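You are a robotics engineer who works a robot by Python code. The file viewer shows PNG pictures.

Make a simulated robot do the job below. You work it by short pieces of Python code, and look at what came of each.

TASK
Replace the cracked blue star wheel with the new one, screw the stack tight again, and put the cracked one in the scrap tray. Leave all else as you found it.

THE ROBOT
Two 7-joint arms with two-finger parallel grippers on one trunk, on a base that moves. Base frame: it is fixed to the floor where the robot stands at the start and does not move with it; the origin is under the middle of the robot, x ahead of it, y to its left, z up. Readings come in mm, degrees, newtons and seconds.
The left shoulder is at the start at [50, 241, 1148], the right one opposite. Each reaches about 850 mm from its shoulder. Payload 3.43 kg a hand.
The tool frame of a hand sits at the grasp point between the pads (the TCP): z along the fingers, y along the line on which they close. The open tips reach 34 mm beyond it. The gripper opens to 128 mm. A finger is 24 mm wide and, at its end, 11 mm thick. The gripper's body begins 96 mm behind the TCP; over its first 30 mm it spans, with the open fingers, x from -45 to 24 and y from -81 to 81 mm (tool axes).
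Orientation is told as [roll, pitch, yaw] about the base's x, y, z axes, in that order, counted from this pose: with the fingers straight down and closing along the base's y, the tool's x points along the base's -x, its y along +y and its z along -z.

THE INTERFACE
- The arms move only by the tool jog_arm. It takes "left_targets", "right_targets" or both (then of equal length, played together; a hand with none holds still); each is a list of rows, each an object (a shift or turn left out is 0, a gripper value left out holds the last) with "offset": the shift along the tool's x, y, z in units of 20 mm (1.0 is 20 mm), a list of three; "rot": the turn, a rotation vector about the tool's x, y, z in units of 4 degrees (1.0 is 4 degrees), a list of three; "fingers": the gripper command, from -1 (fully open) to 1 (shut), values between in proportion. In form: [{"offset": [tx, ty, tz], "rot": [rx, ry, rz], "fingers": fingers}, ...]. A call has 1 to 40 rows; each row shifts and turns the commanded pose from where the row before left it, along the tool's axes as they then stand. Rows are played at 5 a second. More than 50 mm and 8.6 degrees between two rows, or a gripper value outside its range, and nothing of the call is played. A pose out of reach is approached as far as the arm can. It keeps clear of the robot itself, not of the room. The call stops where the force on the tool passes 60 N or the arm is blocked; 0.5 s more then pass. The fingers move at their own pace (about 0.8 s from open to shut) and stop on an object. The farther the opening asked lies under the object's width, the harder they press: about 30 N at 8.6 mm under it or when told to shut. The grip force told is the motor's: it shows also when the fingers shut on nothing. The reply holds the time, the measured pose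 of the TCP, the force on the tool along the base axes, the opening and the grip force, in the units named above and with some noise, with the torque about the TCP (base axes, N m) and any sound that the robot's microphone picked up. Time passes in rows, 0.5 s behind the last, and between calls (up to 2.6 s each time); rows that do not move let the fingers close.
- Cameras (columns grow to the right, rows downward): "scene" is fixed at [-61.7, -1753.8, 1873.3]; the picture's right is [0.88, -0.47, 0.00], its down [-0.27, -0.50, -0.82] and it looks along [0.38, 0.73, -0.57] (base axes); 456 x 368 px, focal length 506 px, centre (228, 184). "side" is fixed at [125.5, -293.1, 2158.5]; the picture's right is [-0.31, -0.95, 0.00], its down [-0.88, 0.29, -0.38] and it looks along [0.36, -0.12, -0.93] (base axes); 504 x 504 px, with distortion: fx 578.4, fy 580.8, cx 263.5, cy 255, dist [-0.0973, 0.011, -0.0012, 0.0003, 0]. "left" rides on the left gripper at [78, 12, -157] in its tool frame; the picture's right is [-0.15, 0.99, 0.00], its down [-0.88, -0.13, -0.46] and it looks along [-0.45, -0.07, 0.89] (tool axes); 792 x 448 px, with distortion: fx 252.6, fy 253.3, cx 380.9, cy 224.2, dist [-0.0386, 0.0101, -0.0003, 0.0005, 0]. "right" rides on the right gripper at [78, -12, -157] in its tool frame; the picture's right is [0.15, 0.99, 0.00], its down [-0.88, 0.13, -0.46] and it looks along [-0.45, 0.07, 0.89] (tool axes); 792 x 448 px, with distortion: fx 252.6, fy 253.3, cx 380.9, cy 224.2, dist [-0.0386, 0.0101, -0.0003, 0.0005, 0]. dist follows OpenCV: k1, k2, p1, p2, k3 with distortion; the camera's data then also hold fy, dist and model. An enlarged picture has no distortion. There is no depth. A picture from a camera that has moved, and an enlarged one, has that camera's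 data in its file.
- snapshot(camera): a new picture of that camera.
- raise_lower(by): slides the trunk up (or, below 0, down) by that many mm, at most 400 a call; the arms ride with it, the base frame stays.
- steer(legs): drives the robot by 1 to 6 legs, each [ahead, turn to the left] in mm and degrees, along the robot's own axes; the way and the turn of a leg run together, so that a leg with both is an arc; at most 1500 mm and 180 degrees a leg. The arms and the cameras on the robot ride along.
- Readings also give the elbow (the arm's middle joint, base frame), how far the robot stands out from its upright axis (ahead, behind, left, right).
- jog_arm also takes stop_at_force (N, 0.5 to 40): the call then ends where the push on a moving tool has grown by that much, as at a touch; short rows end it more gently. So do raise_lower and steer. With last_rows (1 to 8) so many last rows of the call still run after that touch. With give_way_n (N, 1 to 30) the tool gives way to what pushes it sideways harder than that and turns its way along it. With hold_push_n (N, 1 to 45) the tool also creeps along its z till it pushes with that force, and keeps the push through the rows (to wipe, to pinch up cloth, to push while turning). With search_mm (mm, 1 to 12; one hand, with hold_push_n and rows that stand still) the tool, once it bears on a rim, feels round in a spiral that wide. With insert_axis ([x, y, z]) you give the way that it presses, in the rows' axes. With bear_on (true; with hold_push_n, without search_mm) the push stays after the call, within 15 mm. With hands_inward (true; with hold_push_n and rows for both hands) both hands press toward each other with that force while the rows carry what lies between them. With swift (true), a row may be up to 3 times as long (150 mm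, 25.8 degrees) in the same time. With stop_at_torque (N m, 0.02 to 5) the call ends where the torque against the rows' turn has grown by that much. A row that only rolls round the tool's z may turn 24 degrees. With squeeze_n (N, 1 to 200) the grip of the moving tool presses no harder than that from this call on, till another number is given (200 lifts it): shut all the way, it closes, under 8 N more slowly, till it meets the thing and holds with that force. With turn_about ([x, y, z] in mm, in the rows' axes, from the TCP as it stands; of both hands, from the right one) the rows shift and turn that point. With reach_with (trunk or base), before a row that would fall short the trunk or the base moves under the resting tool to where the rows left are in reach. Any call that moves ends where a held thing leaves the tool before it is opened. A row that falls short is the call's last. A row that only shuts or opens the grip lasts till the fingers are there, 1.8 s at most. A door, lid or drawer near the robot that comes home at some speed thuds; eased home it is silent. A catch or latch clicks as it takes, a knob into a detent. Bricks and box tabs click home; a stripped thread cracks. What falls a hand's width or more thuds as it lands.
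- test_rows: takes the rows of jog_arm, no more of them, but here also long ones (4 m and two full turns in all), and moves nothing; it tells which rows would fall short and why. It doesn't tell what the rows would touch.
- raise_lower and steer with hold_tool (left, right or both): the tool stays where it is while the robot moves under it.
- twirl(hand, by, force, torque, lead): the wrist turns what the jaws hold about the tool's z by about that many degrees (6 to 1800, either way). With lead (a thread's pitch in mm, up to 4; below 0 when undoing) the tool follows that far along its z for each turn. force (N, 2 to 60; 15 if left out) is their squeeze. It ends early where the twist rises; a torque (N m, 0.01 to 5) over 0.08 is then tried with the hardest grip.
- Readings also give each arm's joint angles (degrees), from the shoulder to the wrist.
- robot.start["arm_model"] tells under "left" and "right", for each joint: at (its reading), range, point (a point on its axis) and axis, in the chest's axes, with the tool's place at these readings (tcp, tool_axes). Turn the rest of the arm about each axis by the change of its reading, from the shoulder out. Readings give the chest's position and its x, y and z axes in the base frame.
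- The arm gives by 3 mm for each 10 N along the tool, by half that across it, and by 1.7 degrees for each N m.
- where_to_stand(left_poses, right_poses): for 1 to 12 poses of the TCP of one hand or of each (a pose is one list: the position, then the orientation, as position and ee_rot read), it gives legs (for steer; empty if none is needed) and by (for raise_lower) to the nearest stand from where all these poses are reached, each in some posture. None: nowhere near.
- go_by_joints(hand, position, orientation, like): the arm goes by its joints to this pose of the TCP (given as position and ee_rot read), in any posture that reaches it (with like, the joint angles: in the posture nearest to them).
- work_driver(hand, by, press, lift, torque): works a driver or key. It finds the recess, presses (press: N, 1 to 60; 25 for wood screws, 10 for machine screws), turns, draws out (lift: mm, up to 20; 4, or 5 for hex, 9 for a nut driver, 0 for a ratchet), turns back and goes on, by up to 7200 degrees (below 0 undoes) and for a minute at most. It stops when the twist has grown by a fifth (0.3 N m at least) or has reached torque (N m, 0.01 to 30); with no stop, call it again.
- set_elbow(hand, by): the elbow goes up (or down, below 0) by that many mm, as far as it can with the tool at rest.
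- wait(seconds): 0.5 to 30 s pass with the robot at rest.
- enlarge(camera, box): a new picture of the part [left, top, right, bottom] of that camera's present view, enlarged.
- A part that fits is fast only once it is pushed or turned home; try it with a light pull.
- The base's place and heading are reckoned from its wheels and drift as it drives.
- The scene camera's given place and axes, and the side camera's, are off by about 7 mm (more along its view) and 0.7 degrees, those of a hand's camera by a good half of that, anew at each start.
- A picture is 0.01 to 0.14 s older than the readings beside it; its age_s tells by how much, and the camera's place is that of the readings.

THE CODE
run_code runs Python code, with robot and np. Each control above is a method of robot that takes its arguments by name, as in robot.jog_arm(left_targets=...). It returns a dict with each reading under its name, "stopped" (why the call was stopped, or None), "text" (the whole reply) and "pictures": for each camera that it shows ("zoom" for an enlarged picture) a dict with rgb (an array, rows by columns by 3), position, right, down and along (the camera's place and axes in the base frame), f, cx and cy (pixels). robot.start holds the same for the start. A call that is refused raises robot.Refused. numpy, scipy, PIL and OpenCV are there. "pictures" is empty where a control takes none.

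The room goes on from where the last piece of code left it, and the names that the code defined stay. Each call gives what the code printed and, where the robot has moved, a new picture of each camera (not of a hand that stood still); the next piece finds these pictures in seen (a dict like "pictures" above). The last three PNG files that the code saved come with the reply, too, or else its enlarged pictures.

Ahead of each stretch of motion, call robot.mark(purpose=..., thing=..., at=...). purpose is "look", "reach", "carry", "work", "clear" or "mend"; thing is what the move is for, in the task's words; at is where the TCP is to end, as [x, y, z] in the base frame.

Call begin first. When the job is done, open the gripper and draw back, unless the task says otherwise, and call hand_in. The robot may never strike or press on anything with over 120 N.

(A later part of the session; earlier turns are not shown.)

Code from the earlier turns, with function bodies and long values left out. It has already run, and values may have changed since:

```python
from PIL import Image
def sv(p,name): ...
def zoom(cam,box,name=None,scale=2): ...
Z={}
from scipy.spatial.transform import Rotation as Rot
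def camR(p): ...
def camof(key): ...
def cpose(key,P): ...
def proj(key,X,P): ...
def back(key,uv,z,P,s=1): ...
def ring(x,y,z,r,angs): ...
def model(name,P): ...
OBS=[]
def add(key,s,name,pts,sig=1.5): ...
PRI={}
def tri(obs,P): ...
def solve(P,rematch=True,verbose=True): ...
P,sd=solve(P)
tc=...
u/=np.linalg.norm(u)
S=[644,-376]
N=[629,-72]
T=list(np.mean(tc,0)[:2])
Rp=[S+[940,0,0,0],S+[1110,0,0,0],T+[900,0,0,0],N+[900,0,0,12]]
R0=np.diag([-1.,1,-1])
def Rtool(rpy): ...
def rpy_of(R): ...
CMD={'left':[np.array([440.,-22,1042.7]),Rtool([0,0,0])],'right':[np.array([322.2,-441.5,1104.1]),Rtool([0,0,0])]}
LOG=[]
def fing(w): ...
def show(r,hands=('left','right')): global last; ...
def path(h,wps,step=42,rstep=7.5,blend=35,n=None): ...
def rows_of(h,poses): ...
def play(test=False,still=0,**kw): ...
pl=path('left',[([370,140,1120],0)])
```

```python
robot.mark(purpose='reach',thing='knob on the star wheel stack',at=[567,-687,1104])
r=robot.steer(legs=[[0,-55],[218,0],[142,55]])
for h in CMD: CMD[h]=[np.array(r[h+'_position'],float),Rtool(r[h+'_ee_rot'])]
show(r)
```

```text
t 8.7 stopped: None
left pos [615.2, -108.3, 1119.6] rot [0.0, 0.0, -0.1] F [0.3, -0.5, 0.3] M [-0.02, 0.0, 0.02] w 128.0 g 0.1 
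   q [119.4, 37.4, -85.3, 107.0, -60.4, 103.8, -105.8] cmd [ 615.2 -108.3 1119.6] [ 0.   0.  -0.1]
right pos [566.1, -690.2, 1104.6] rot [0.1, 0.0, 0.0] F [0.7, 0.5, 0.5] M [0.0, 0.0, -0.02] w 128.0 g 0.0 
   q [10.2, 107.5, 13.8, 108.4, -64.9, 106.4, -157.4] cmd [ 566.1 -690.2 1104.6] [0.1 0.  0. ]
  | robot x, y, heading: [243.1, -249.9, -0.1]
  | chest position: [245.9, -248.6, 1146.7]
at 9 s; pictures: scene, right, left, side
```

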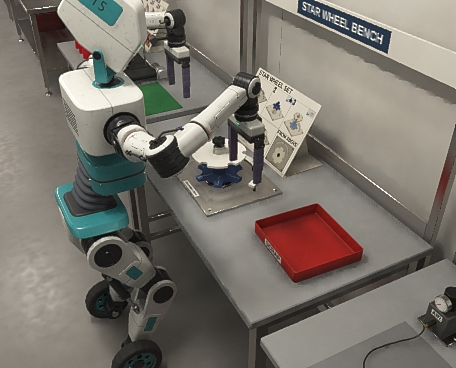

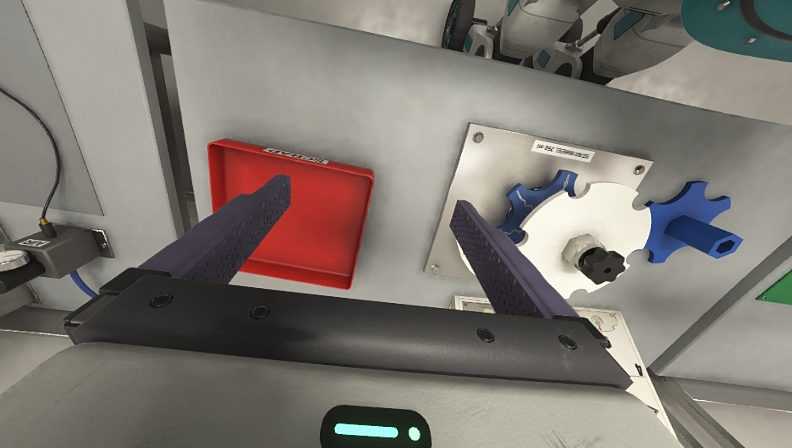

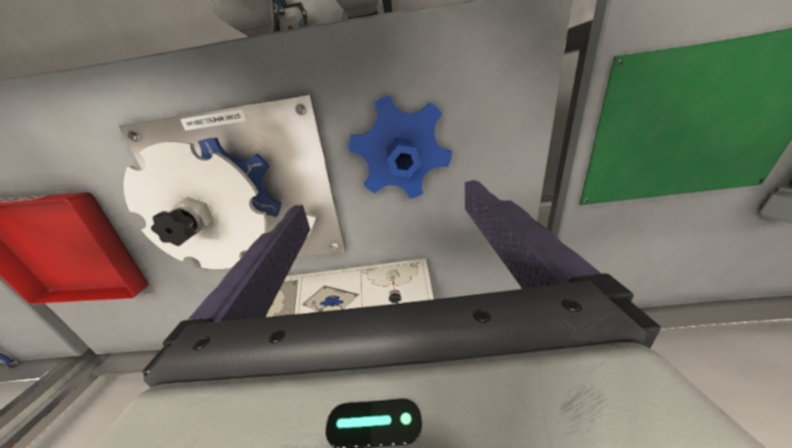

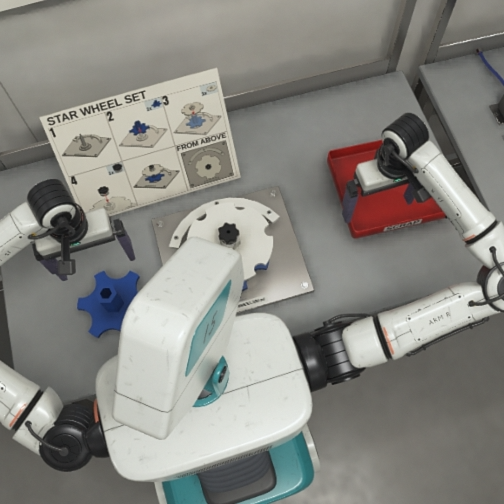

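```python
Z['left_B_stack']=zoom('left',[100,88,360,278],'a.png')
Z['left_B_new']=zoom('left',[335,88,465,205],'b.png')
Z['right_B_stack']=zoom('right',[450,115,755,305],'c.png')
r=robot.snapshot(camera='right'); print(r['text']); print(r['pictures']['right']['position'],Z['right_B_stack']['position'],seen['right']['position'],Z['left_B_new']['position'],Z['left_B_stack']['position'])
```

```text
taken
[ 487.4 -702.2 1259.6] [ 487.4 -702.2 1259.6] [ 487.4 -702.2 1259.6] [ 538.3  -96.9 1278.5] [ 538.3  -96.9 1278.5]
at 9 s; pictures: a.png, b.png, c.png
```

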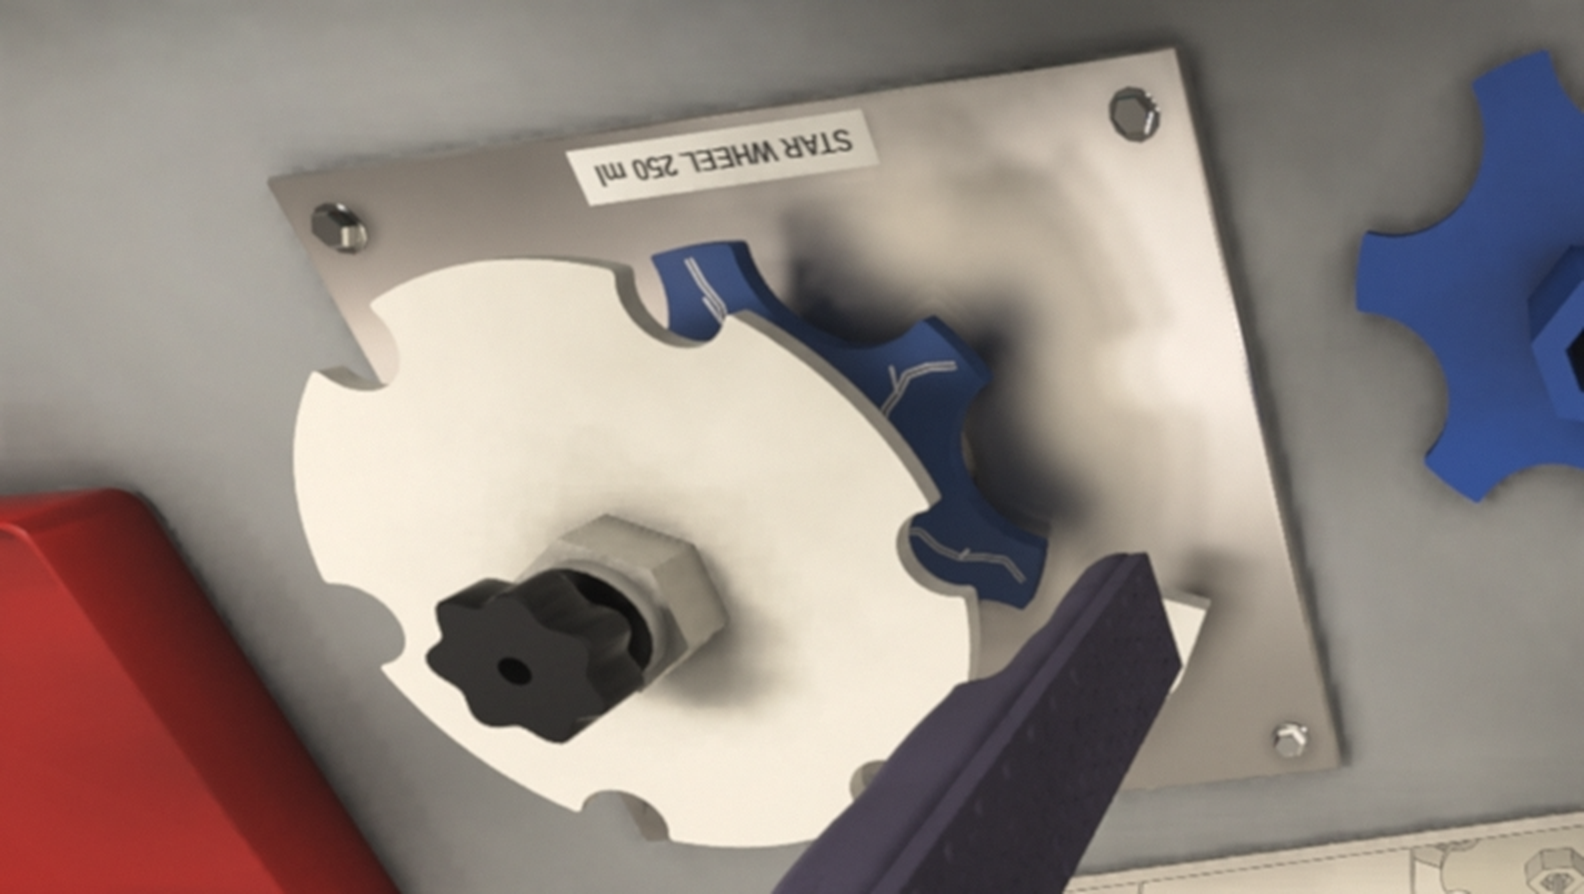

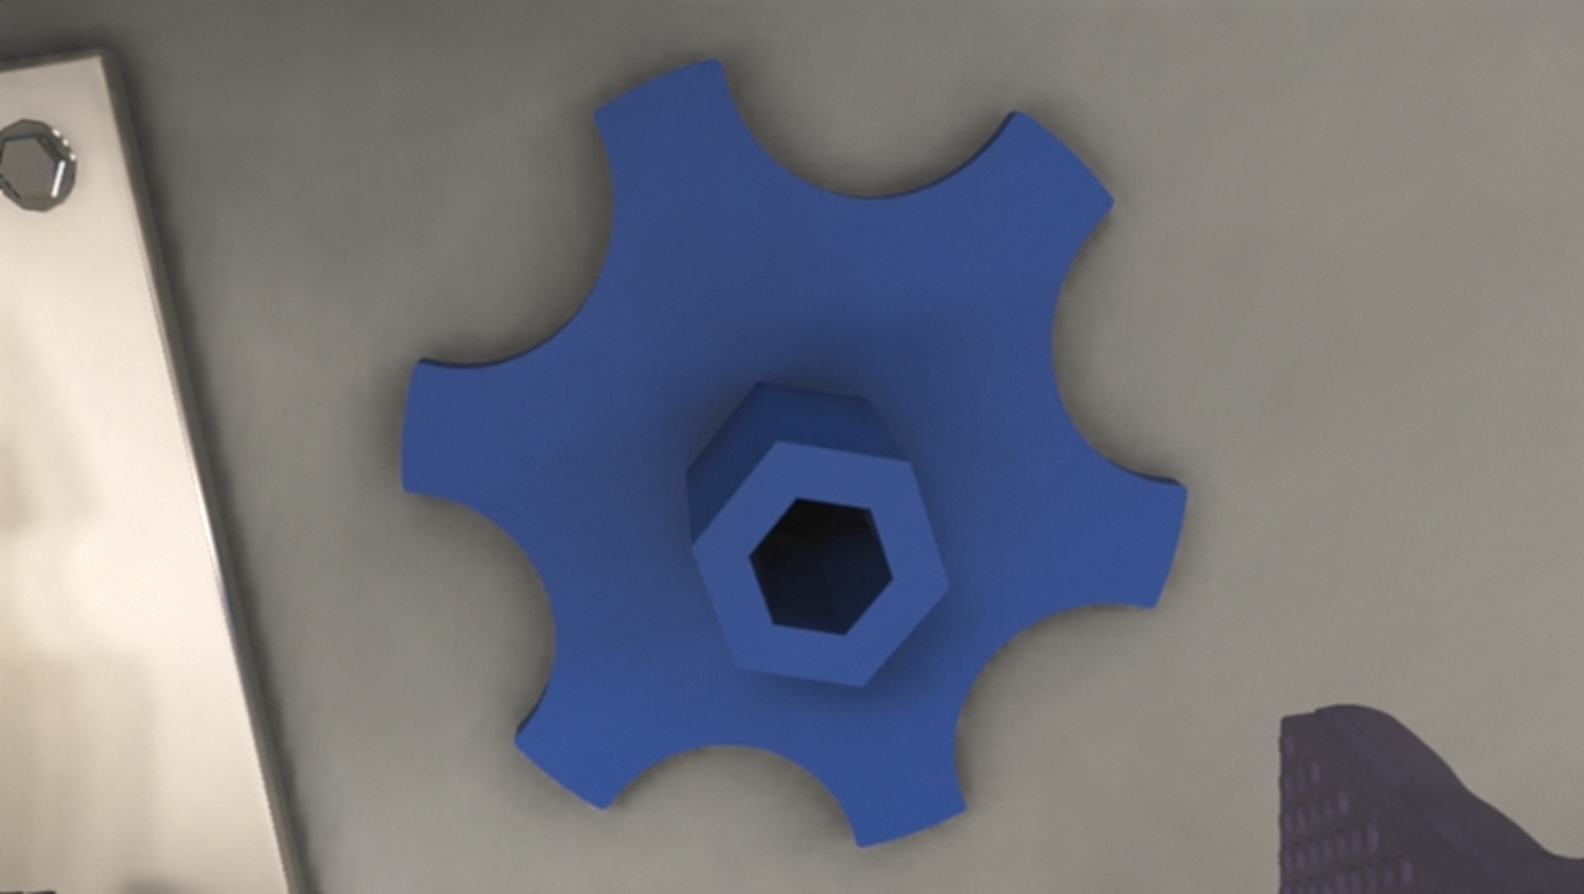

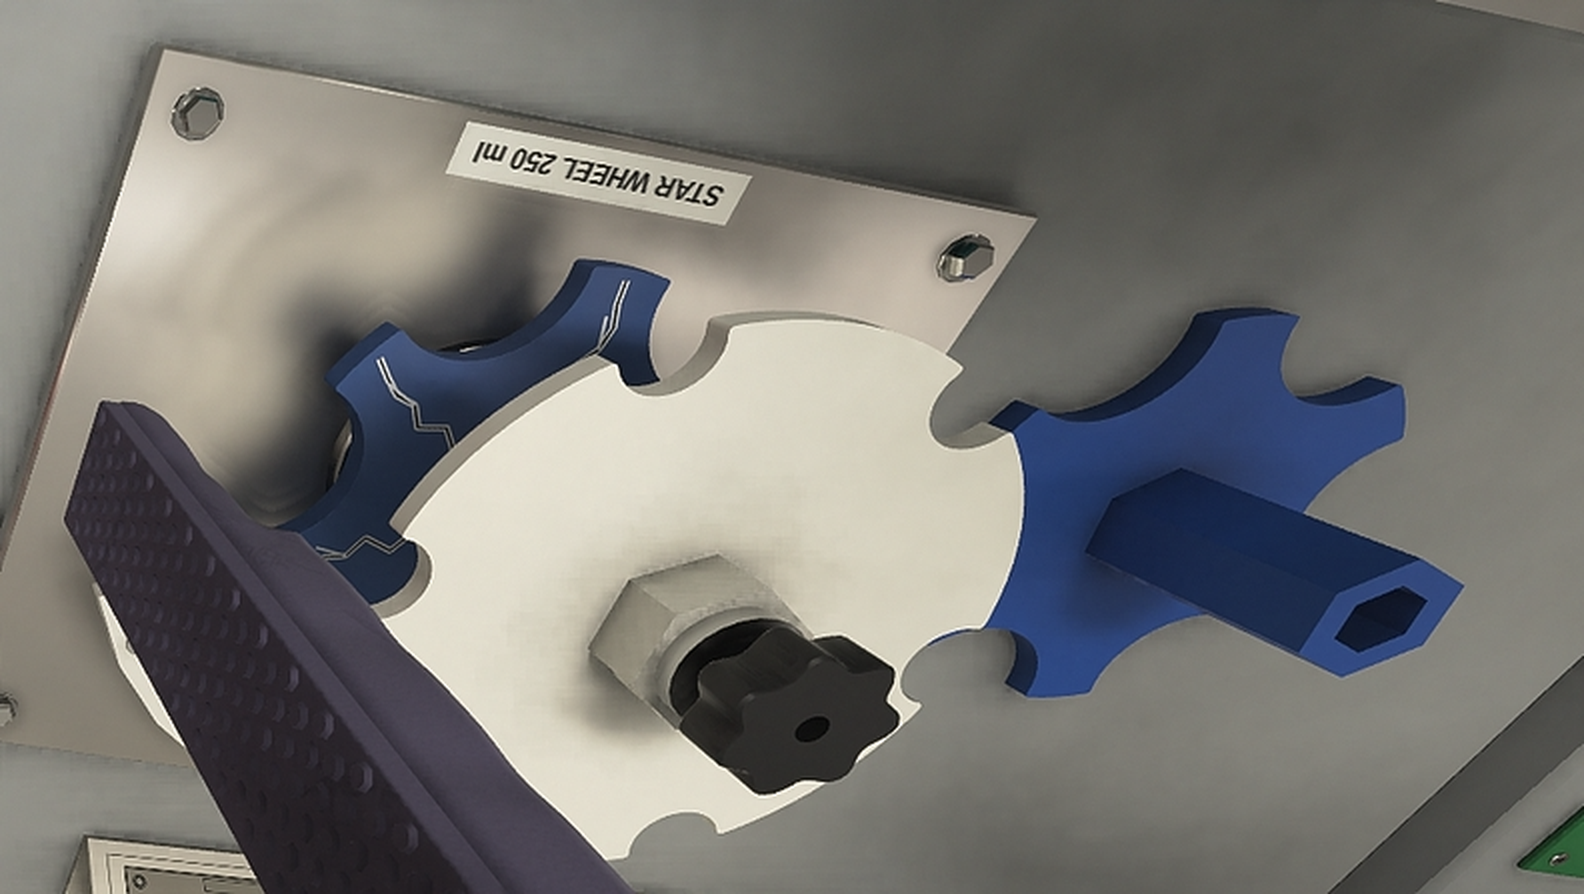

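```python
ks=[('right_B_f1',[255,165,325,220]),('right_B_f2',[430,190,500,245]),('left_B_f1',[268,195,338,250]),('left_B_f2',[438,172,508,227])]
ims=[]
for k,b in ks: Z[k]=zoom(camof(k),b); ims.append(np.asarray(Z[k]['rgb']))
im=np.vstack([np.hstack(ims[:2]),np.hstack(ims[2:])]); Image.fromarray((255*(im/255.)**.7).astype(np.uint8)).save('a.png'); print(ims[0].shape)
```

```text
(447, 792, 3)
at 9 s; pictures: a.png
```

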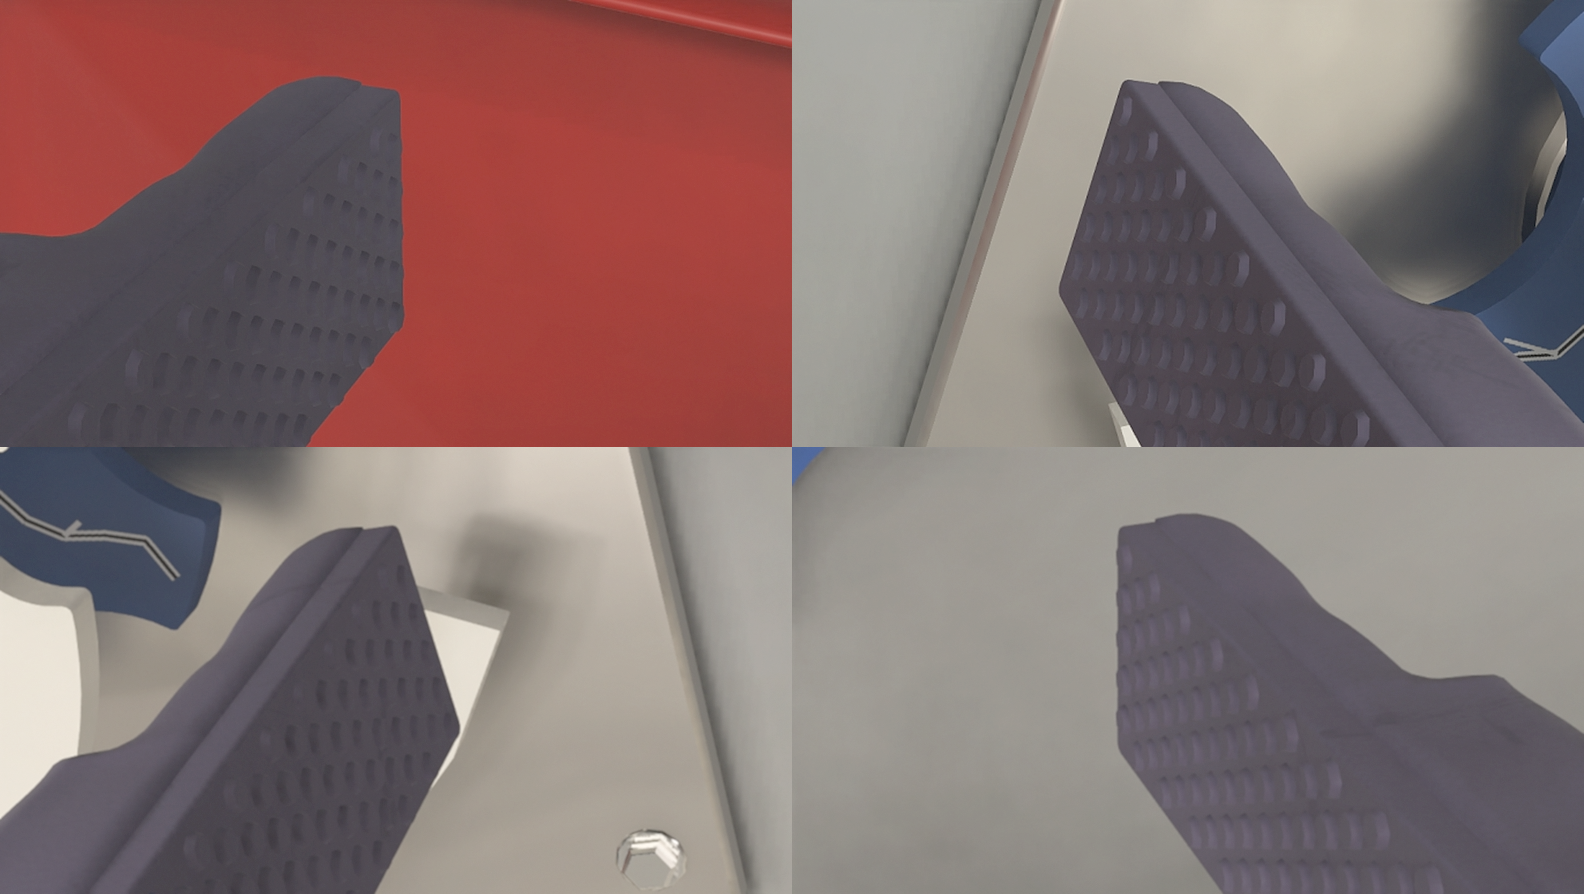

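```python
def mount(h):
    s=1 if h=='left' else -1; az=np.radians(8.44)*s; ti=np.radians(27.17)
    right=np.array([-np.sin(az),np.cos(az),0]); al=np.array([-np.sin(ti)*np.cos(az),-np.sin(ti)*np.sin(az),np.cos(ti)])
    return np.array([78,11.6*s,-157.]),np.array([right,np.cross(al,right),al]).T
def toolpose(p,h):
    t,M=mount(h); R=camR(p)@M.T; return np.array(p['position'])-R@t,R
for h in ('left','right'):
    for p in (robot.start['pictures'][h],Z[h+'_B_stack']):
        t,R=toolpose(p,h); print(h,t.round(1),rpy_of(R).round(2))
def cpose(key,P):
    p=Z[key]; c=camof(key)
    if '_R' not in p: p['_R']=camR(p)
    Rc=p['_R']
    d=np.array([P[c+'_t%d'%i] for i in range(3)]); w=np.radians([P[c+'_r%d'%i] for i in range(3)])
    t,R=np.array(p['position'],float)+Rc@d, Rc@Rot.from_rotvec(w).as_matrix()
    if c in('side','scene') or '_B' not in key:
        D=Rot.from_euler('z',P['dth'],degrees=True).as_matrix(); c0=np.array([245,-249,0.]); t=c0+D@(t-c0)+[P['dx'],P['dy'],0]; R=D@R
    return t,R
model0=model
def model(name,P):
    if name[0]=='#':
        key=name[1:]; t,R=toolpose(Z[key],camof(key))
        return np.array([t+R@[a*P['fw'],b*P['fo'],P['fz']] for a in(1,-1) for b in (1,-1)])
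    return model0(name,P)
P.update(dx=0,dy=0,dth=0,fw=12,fo=64,fz=34); PRI.update(dx=(0,10),dy=(0,10),dth=(0,2),fw=(12,1),fo=(64.2,.3),fz=(34,.7))
add('right_B_f1',1,'#right_B_f1',[(400,90),(403,326)],2);add('right_B_f2',1,'#right_B_f2',[(332,80),(266,291)],2)
add('left_B_f1',1,'#left_B_f1',[(397,78),(461,285)],2);add('left_B_f2',1,'#left_B_f2',[(327,80),(326,299)],2)
k='left_B_stack'
add(k,2,'w.tt',[(369,306),(612,269),(729,314),(928,509),(965,599),(669,839),(581,812),(381,666),(325,582),(313,371)],2)
add(k,2,'w.base',[(607,515),(696,545),(726,622)],2); add(k,2,'w.knob',[(514,671)])
add(k,2,'o.tt',[(652,258),(730,243),(922,320),(1034,546),(1021,608)],3)
for n,q in [('@l1',(862,110)),('@l2',(879,163)),('@l3',(590,206)),('@l4',(566,152)),('@bnl',(1129,113)),('@bnr',(327,225))]: add(k,2,n,[q],2)
k='left_B_new'
add(k,2,'n.top',[(778,440),(910,462),(949,586),(862,687),(737,666),(692,547)],2)
add(k,2,'n.in',[(797,497),(870,509),(893,578),(846,635),(773,624),(749,556)])
add(k,2,'n.tt',[(594,114),(719,58),(1020,112),(1114,202),(1187,490),(1155,607),(967,808),(861,848),(605,810),(516,742),(403,490),(417,364)],2.5)
k='right_B_stack'
add(k,2,'w.tt',[(403,538),(617,363),(731,326),(963,368),(1012,432),(921,706),(720,834)],2)
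add(k,2,'w.base',[(719,553),(631,577),(589,650)],2); add(k,2,'w.knob',[(812,729)])
add(k,2,'o.tt',[(592,263),(670,281),(403,331),(338,388)],2)
add(k,2,'n.top',[(1420,557),(1464,586),(1421,646),(1341,677),(1297,652),(1338,591)])
add(k,2,'n.base',[(1181,468),(1113,498),(1086,551)],2)
for n,q in [('@l1',(752,176)),('@l2',(725,225)),('@l3',(446,173)),('@l4',(467,122)),('@bnl',(978,259)),('@bnr',(201,114))]: add(k,2,n,[q],2)
kb=tri([('left_B_stack',2,(514,671)),('right_B_stack',2,(812,729))],P); nb=tri([('left_B_new',2,(821,566)),('right_B_stack',2,(1381,618))],P); print(kb,nb)
P['dx']=kb[0]-P['sx'];P['dy']=kb[1]-P['sy'];P['sx'],P['sy']=kb[:2];P['nx']+=P['dx'];P['ny']+=P['dy']
P,sd=solve(P)
```

```text
left [ 440.4  -22.1 1043. ] [ 0.05 -0.03  0.04]
left [ 616.1 -108.4 1121.4] [0.03 0.06 0.01]
right [ 321.8 -441.9 1103.1] [0.04 0.02 0.03]
right [ 565.4 -690.7 1102.6] [ 0.03  0.   -0.13]
[ 641.5665333  -384.37576734 1006.94491775] [626.85497761 -79.24218787 905.45327145]
side_new n.tt [1.4 0.2 0.1 1.5 0.6 1.  0.8 1.  1.  0.8]
left_new n.tt [0.5 1.2 1.5 0.3 0.  0.1 0.7 0.4 0.7 0.4 0.7]
side_stack w.tt [0.4 0.8 1.  0.5 1.3 1.1 0.4 1.3 0.5 0.2 1.8 0.9]
scene_stack w.tt [0.4 0.2 0.6 1.7 0.6 0.3 0.5 0.7 0.7 1.1 0.6 0.4]
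left_stack w.tt [0.2 2.1 1.  0.3 0.8 0.4]
scene_stack o.tt [0.1 1.6 0.9 1.2 1.2 0.9 1.1 0.5]
scene_stack o.tb [1.1 0.6 1.1 1.  1.6 1. ]
left_stack @bnr [2.]
right_stack @bnl [1.6]
right_B_f1 #right_B_f1 [3.  1.2]
right_B_f2 #right_B_f2 [2.9 1.4]
left_B_f1 #left_B_f1 [2.9 0.5]
left_B_f2 #left_B_f2 [2.8 2. ]
left_B_stack w.tt [1.2 0.8 0.5 1.3 1.  0.9 1.6 0.1 0.7 0.7]
left_B_stack w.base [1.1 1.2 2.9]
left_B_stack o.tt [1.3 0.8 0.1 2.9 1.5]
left_B_stack @bnr [1.6]
right_B_stack w.base [1.2 1.8 0.8]
right_B_stack o.tt [2.4 0.4 1.3 1.3]
side_t0 1.35±1.72; side_r0 -0.16±0.07; side_t1 0.04±1.71; side_r1 -0.36±0.08; side_t2 3.67±1.52; side_r2 -0.14±0.06; scene_t0 -3.93±2.07; scene_r0 0.32±0.06; scene_t1 -0.39±1.91; scene_r1 0.46±0.07; scene_t2 -8.12±2.33; scene_r2 0.49±0.06; left_t0 -1.39±0.22; left_r0 0.03±0.05; left_t1 -2.91±0.39; left_r1 -0.34±0.05; left_t2 2.61±1.12; left_r2 0.25±0.04; right_t0 3.85±0.20; right_r0 -0.06±0.06; right_t1 0.11±0.41; right_r1 0.50±0.05; right_t2 8.40±1.09; right_r2 0.23±0.03; nx 627.39±0.46; ny -78.79±0.21; nth 12.42±0.07; zt 818.92±1.20; bH 85.78±0.24; bT 9.93±0.22; bR 25.32±0.07; bRi 14.26±0.07; bRt 89.65±0.10; bha 8.90±0.04; sx 641.55±0.42; sy -383.23±0.20; sth -1.58±0.10; zo 858.21±1.13; wth -1.57±0.07; zw 952.69±1.10; wRt 97.72±0.11; wha 21.12±0.05; wR 25.22±0.17; zwh 972.41±1.18; zwb 944.53±1.16; zk 1004.94±1.11; dx -1.49±0.25; dy -6.75±0.29; dth -0.07±0.05; fw 11.67±0.10; fo 64.35±0.30; fz 33.71±0.69
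at 9 s; pictures: none, as the robot has not moved
```

```python
SX,SY=641.5,-383.2
for h in ('left','right'):
    t,R=toolpose(Z[h+'_B_stack'],h); CMD[h]=[t,Rtool([0,0,rpy_of(R)[2]])]
pr=path('right',[([SX-8,SY-35,1095],-13,70),([SX,SY,1052],-14.7,70)])
play(test=True,right=pr)
robot.mark(purpose='reach',thing='knob on the star wheel stack',at=[SX,SY,1018])
r=play(right=pr)
def tp(h):
    p=robot.snapshot(camera=h)['pictures'][h]; t,R=toolpose(p,h); print(h,'tool',t.round(2),rpy_of(R).round(2)); return t,R
tp('right')
Z['right_B_k']=zoom('right',[240,80,520,300],'a.png')
```

```text
every row is in reach
t 11.1 stopped: None
right pos [641.4, -382.3, 1054.0] rot [0.0, 0.1, -14.6] F [1.2, 0.1, 0.8] M [0.02, 0.01, -0.03] w 69.5 g 0.0 
   q [-47.2, 146.8, 65.1, 108.2, -56.2, 81.5, -101.0] cmd [ 641.5 -383.2 1052. ] [  0.    0.  -14.7]
  | right joints allow a turn about the tool's z of: [270.0, -80.0]
  | robot x, y, heading: [243.3, -249.9, -0.1]
  | chest position: [246.0, -248.6, 1146.9]
right tool [ 639.69 -383.41 1052.6 ] [ -0.1    0.21 -14.57]
at 11 s; pictures: scene, right, side, a.png
```

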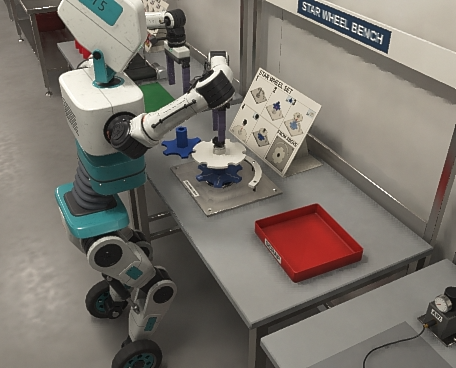

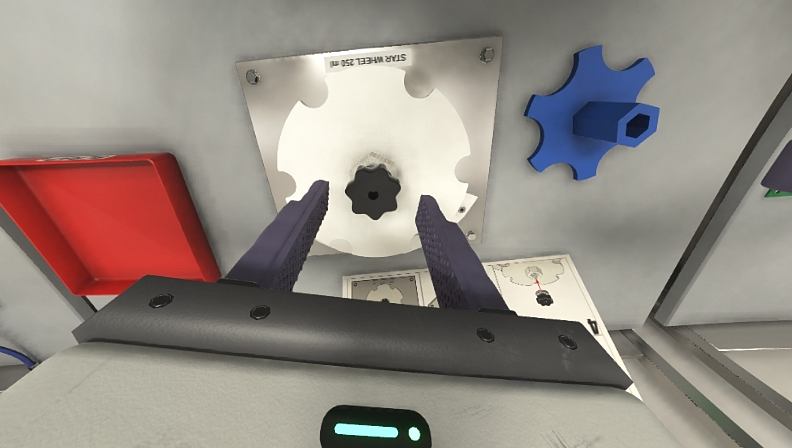

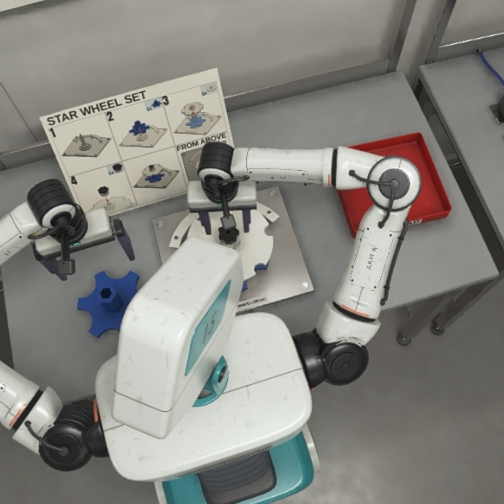

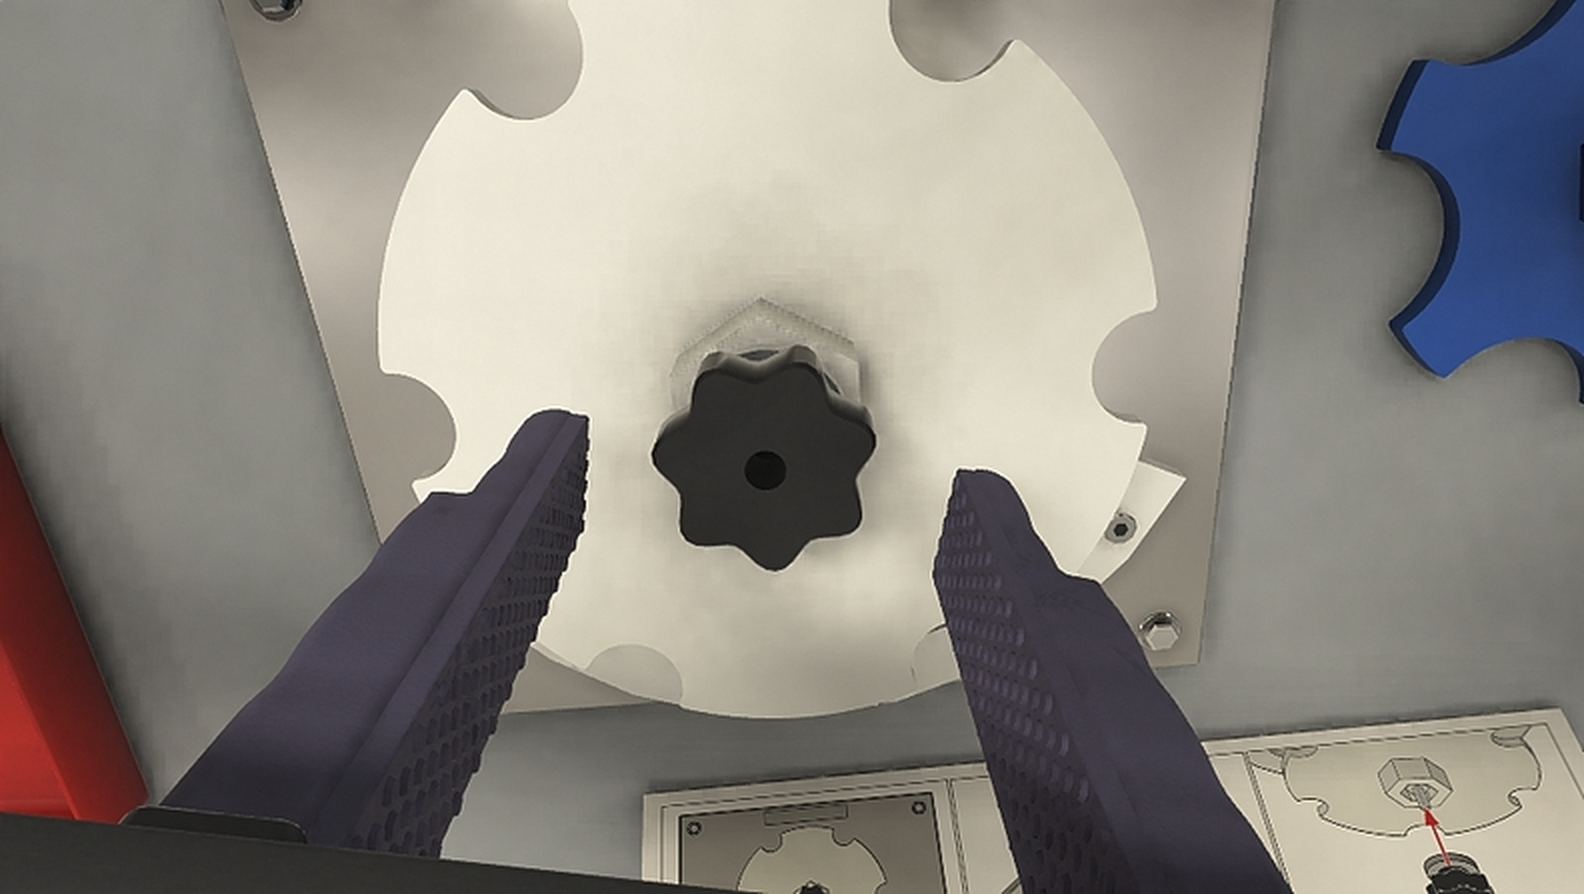

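```python
k='right_B_k'
print(2*proj(k,model('w.knob',P),P))
add(k,2,'w.knob',[(765.5,470.5)])
add(k,2,'w.tt',[(464,89),(1017,40),(1157,307),(1146,424),(381,371),(412,483)],2.5)
add(k,2,'w.base',[(761,297)],3)
add(k,2,'n.tt',[(1426,60),(1391,149),(1402,326),(1448,378)],3)
P,sd=solve(P)
def testpath(h,wps):
    ps=[(np.array(p,float),Rtool([0,0,y] if np.isscalar(y) else y),None) for p,y in wps]
    r=robot.test_rows(**{h+'_targets':rows_of(h,ps)}); print(r['text'])
testpath('right',[([SX,SY,1018],-14.7),([SX,SY,1060],-14.7),([560,-610,1050],-14.7),([560,-610,865],-14.7),([560,-610,1050],-14.7),([SX,SY,1050],-1.6),([SX,SY,930],-1.6),([SX,SY,1090],-1.6),([718,-825,1050],-61),([718,-825,890],-61),([718,-825,1050],-61),([SX,SY,1070],-1.6),([627,-79,1000],12),([627,-79,890],12)])
print(robot.where_to_stand(right_poses=[[627,-79,890,0,0,12.4],[627,-79,1000,0,0,12.4]])['text'])
testpath('left',[([SX,SY,1060],-1.6),([SX,SY,990],-1.6),([SX,SY,1070],-1.6),([560,160,1070],-1.6),([560,100,865],-1.6)])
```

```text
[[770.7817352  482.42086504]]
left_new n.tt [0.5 0.9 1.6 0.6 0.5 0.5 1.3 0.6 0.3 0.6 0.4]
scene_new n.tt [1.5 0.1 0.4 0.6 0.4 0.7 0.5 0.6]
side_stack w.tt [0.3 0.7 1.  0.6 1.2 1.  0.4 1.5 0.4 0.3 1.7 0.7]
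scene_stack w.tt [0.4 0.2 0.5 1.6 0.6 0.4 0.5 0.7 0.7 1.1 0.6 0.4]
left_stack w.tt [0.4 2.6 1.6 0.1 0.8 0.1]
scene_stack o.tt [0.2 1.6 0.9 1.2 1.2 0.8 1.1 0.5]
scene_stack o.tb [1.1 0.6 1.1 1.1 1.6 1.1]
side_stack o.tt [1.6 0.5 0.4 0.1 1.4]
left_stack @bnr [2.3]
right_stack @bnl [1.7]
right_B_f1 #right_B_f1 [0.8 3. ]
right_B_f2 #right_B_f2 [4.2 2.5]
left_B_f1 #left_B_f1 [5.  2.6]
left_B_f2 #left_B_f2 [0.9 4. ]
left_B_stack w.tt [1.6 0.6 0.6 1.5 1.7 0.6 1.8 0.2 1.1 1.2]
left_B_stack w.base [1.5 1.6 3. ]
left_B_stack o.tt [1.3 1.  0.1 2.8 1.4]
left_B_stack @bnr [2.1]
right_B_stack o.tt [2.1 0.7 1.5 1.3]
right_B_k w.knob [3.6]
right_B_k w.tt [2.6 2.9 3.5 4.1 2.7 2.8]
right_B_k w.base [3.4]
right_B_k n.tt [4.  3.2 4.3 3.1]
side_t0 1.99±1.73; side_r0 -0.18±0.07; side_t1 0.32±1.71; side_r1 -0.37±0.08; side_t2 2.81±1.72; side_r2 -0.16±0.06; scene_t0 -4.42±2.03; scene_r0 0.31±0.06; scene_t1 -1.24±1.90; scene_r1 0.43±0.06; scene_t2 -7.84±2.39; scene_r2 0.49±0.06; left_t0 -1.10±0.22; left_r0 0.19±0.05; left_t1 -2.50±0.40; left_r1 -0.44±0.05; left_t2 1.60±1.34; left_r2 0.25±0.04; right_t0 3.89±0.19; right_r0 0.09±0.06; right_t1 0.84±0.40; right_r1 0.52±0.04; right_t2 7.41±1.29; right_r2 0.18±0.03; nx 626.10±0.53; ny -79.08±0.21; nth 12.37±0.07; zt 819.88±1.34; bH 85.77±0.24; bT 9.88±0.22; bR 25.29±0.07; bRi 14.24±0.07; bRt 89.58±0.10; bha 8.91±0.04; sx 640.11±0.49; sy -383.46±0.17; sth -1.62±0.09; zo 859.31±1.27; wth -1.58±0.06; zw 953.67±1.25; wRt 97.62±0.11; wha 21.13±0.05; wR 25.23±0.17; zwh 973.41±1.32; zwb 945.54±1.30; zk 1005.79±1.27; dx -1.38±0.25; dy -6.68±0.29; dth -0.11±0.05; fw 11.71±0.12; fo 64.69±0.39; fz 33.75±0.69
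right hand would fall short: row 13, 14 (row 13: joint 1, 2 at its end (1 is at the shoulder); short by 291.0 mm and 13.0 degrees; no clear posture reaches the last pose from here; it does with the tool turned by [16.0, 25.0, 0.0] degrees about the base axes; with reach_with the robot looks for a place from which the rows are in reach)
legs: [[0.0, -90.0], [-150.0, 0.0], [0.0, 90.0]]
by: 0.0
left hand would fall short: row 1, 2, 3, 4 (row 1: the arm would meet the other arm; short by 75.0 mm and 0.0 degrees; another posture of the arm reaches the last pose; with reach_with the robot looks for a place from which the rows are in reach)
at 11 s; pictures: scene, side
```

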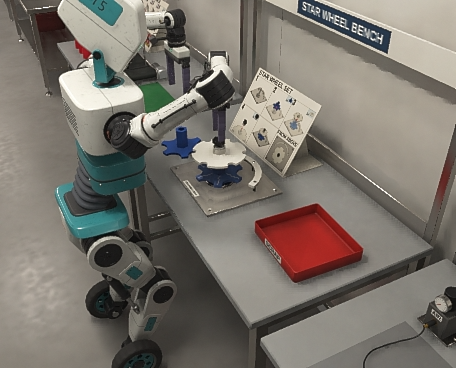

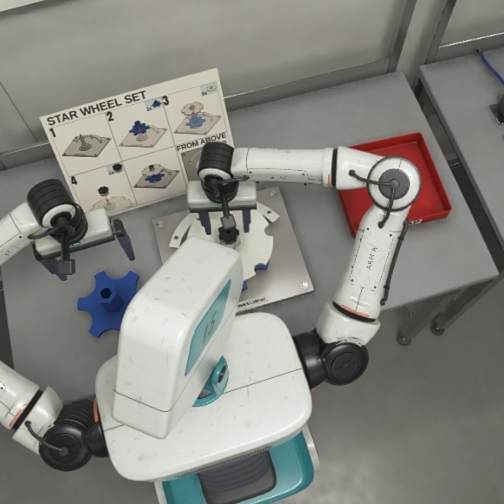

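```python
def pid(key): return camof(key)+'@%.1f_%.1f_%.1f'%tuple(Z[key]['position'])
def cpose(key,P,nomount=False):
    p=Z[key]; c=camof(key)
    if '_R' not in p: p['_R']=camR(p); p['_id']='@'+pid(key)
    Rc=p['_R']; t=np.array(p['position'],float); i_=p['_id']
    if i_+'0' in P:
        e=np.array([P[i_+str(i)] for i in range(6)]); t=t+e[:3]; Rc=Rot.from_rotvec(np.radians(e[3:])).as_matrix()@Rc
    if nomount: R=Rc
    else:
        d=np.array([P[c+'_t%d'%i] for i in range(3)]); w=np.radians([P[c+'_r%d'%i] for i in range(3)])
        t,R=t+Rc@d, Rc@Rot.from_rotvec(w).as_matrix()
    if c in('side','scene') or '_B' not in key:
        a=np.radians(P['dth']); D=np.array([[np.cos(a),-np.sin(a),0],[np.sin(a),np.cos(a),0],[0,0,1]]); c0=np.array([245,-249,0.]); t=c0+D@(t-c0)+[P['dx'],P['dy'],0]; R=D@R
    return t,R
def truetool(key,P):
    t,Rc=cpose(key,P,True); m,M=mount(camof(key)); R=Rc@M.T; return t-R@m,R
def model(name,P):
    if name[0]=='#':
        t,R=truetool(name[1:],P)
        return np.array([t+R@[a*P['fw'],b*P['fo'],P['fz']] for a in(1,-1) for b in (1,-1)])
    return model0(name,P)
def addnoise():
    for o in OBS:
        if camof(o['key']) in('left','right'):
            for i in range(6):
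                n='@'+pid(o['key'])+str(i)
                if n not in P: P[n]=0; PRI[n]=(0,.7 if i<3 else .08)
addnoise(); P,sd=solve(P)
for i_ in sorted({'@'+pid(o['key']) for o in OBS if camof(o['key']) in('left','right')}): print(i_,np.round([P[i_+str(i)] for i in range(6)],2))
t,R=truetool('right_B_k',P); print(t,rpy_of(R),'knob-tool',model('w.knob',P)-t)
```

```text
Traceback (most recent call last):
  File "code18", line 29, in <module>
    addnoise(); P,sd=solve(P)
                     ~~~~~^^^
  File "code7", line 10, in solve
    uv=proj(key,model(name,P),P)
  File "code6", line 13, in proj
    p=Z[key]; t,R=cpose(key,P); q=(np.atleast_2d(X)-t)@R
                  ~~~~~^^^^^^^
  File "code18", line 6, in cpose
    Rc=p['_R']; t=np.array(p['position'],float); i_=p['_id']
                                                    ~^^^^^^^
KeyError: '_id'
at 11 s; pictures: none, as the robot has not moved
```

```python
for p in Z.values(): p.pop('_R',None)
P,sd=solve(P)
for i_ in sorted({'@'+pid(o['key']) for o in OBS if camof(o['key']) in('left','right')}): print(i_,np.round([P[i_+str(i)] for i in range(6)],2))
t,R=truetool('right_B_k',P); print(t,rpy_of(R),'knob-tool',model('w.knob',P)-t)
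```

```text
left_new n.tt [0.4 1.3 1.5 0.1 0.3 0.3 0.6 0.6 0.6 0.5 0.6]
side_stack w.tt [0.3 0.7 1.  0.6 1.2 1.  0.5 1.4 0.5 0.2 1.8 0.8]
scene_stack w.tt [0.3 0.1 0.5 1.7 0.6 0.4 0.4 0.7 0.6 1.1 0.6 0.4]
left_stack w.tt [0.3 1.7 0.7 0.4 1.  0.3]
scene_stack o.tt [0.1 1.6 1.  1.1 1.1 0.9 1.1 0.6]
scene_stack o.tb [1.1 0.6 1.1 1.  1.5 1.1]
side_stack o.tt [1.5 0.5 0.6 0.3 1.4]
left_stack @bnr [1.8]
right_B_f1 #right_B_f1 [2.1 1.5]
right_B_f2 #right_B_f2 [1.7 0.1]
left_B_f2 #left_B_f2 [1.8 2.8]
left_B_stack w.tt [0.9 1.  0.7 1.  1.1 0.7 1.7 0.6 0.4 0.4]
left_B_stack w.base [1.1 1.2 2.6]
left_B_stack o.tt [1.1 1.  0.  3.  1.6]
left_B_stack @bnr [1.8]
right_B_stack o.tt [2.3 0.5 1.3 1.3]
right_B_k n.tt [1.7 0.2 1.5 2.3]
side_t0 1.48±1.84; side_r0 -0.17±0.07; side_t1 -0.40±1.80; side_r1 -0.39±0.08; side_t2 4.67±2.01; side_r2 -0.27±0.08; scene_t0 -1.19±2.53; scene_r0 0.29±0.06; scene_t1 -1.29±2.04; scene_r1 0.38±0.07; scene_t2 -7.66±3.28; scene_r2 0.41±0.07; left_t0 -1.67±0.33; left_r0 0.09±0.09; left_t1 -2.70±0.45; left_r1 -0.27±0.08; left_t2 2.62±1.12; left_r2 0.15±0.06; right_t0 3.99±0.34; right_r0 0.03±0.09; right_t1 0.35±0.46; right_r1 0.47±0.09; right_t2 8.59±1.09; right_r2 0.15±0.07; nx 626.06±0.84; ny -79.03±0.68; nth 12.50±0.09; zt 818.10±1.39; bH 85.84±0.27; bT 9.90±0.22; bR 25.31±0.08; bRi 14.25±0.07; bRt 89.65±0.16; bha 8.91±0.04; sx 640.59±0.70; sy -383.37±0.51; sth -1.47±0.12; zo 857.62±1.29; wth -1.50±0.09; zw 952.09±1.21; wRt 97.65±0.17; wha 21.12±0.05; wR 25.23±0.17; zwh 971.83±1.28; zwb 943.92±1.27; zk 1004.31±1.20; dx -2.63±0.97; dy -6.96±1.00; dth -0.12±0.09; fw 11.66±0.10; fo 64.33±0.30; fz 33.74±0.69
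@left@362.3_-10.7_1200.0 [-0.26 -0.1  -0.06 -0.01  0.06  0.03]
@left@538.3_-96.9_1278.5 [-1.01 -0.16 -0.91 -0.01  0.01 -0.07]
@right@243.9_-453.6_1260.1 [ 0.28  0.12  0.04  0.02 -0.02 -0.04]
@right@487.4_-702.2_1259.6 [-0.02 -0.31  0.25  0.    0.02  0.03]
@right@561.9_-374.9_1209.9 [ 1.06  0.53  0.55  0.02 -0.06 -0.03]
[ 640.92059097 -382.86512256 1053.23616431] [ -0.0640282    0.15118941 -14.59752319] knob-tool [[ -0.32561193  -0.50126336 -48.92752365]]
at 11 s; pictures: none, as the robot has not moved
```

```python
KN=CMD['right'][0]+[-.3,-.5,-35]
robot.mark(purpose='reach',thing='knob on the star wheel stack',at=KN.tolist())
r=play(right=path('right',[(KN,None,58)],step=14))
robot.mark(purpose='work',thing='knob on the star wheel stack',at=KN.tolist())
r=robot.twirl(hand='right',by=-360,force=25,torque=3,lead=-1.25); show(r,('right',))
tp('right')
Z['right_B_k2']=zoom('right',[290,130,470,300],'a.png')
Z['scene_k2']=zoom('scene',[200,130,240,162],'b.png',2)
Z['left_B_k2']=zoom('left',[130,185,240,260],'c.png',2)
```

```text
t 12.4 stopped: None
right pos [642.2, -384.1, 1019.0] rot [0.0, 0.1, -14.5] F [0.0, -0.2, -0.6] M [-0.03, 0.01, -0.02] w 57.5 g 0.0 
   q [-49.7, 146.9, 62.2, 110.9, -59.6, 76.7, -99.7] cmd [ 641.2 -383.7 1017. ] [  0.    0.  -14.7]
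  | right joints allow a turn about the tool's z of: [270.0, -70.0]
  | robot x, y, heading: [243.3, -249.9, -0.1]
  | chest position: [246.1, -248.5, 1146.9]
t 31.0 stopped: None
right pos [641.0, -384.2, 1018.8] rot [-0.1, -0.2, -14.5] F [0.1, -0.6, -0.1] M [0.02, 0.03, 0.01] w 70.2 g 0.1 
   q [-57.0, 144.1, 71.5, 111.3, -64.8, 82.8, -96.1] cmd [ 641.2 -383.7 1017. ] [  0.    0.  -14.7]
  | left_mean force: [-0.08, 0.13, -0.1]
  | right_mean force: [-0.09, 0.06, -0.19]
  | robot x, y, heading: [243.3, -249.9, -0.1]
  | chest position: [246.1, -248.5, 1146.3]
  | fingers rolled: -360.0
  | strokes: 3
right tool [ 639.73 -383.98 1018.87] [ -0.07  -0.14 -14.49]
at 31 s; pictures: scene, right, side, a.png, b.png, c.png
```

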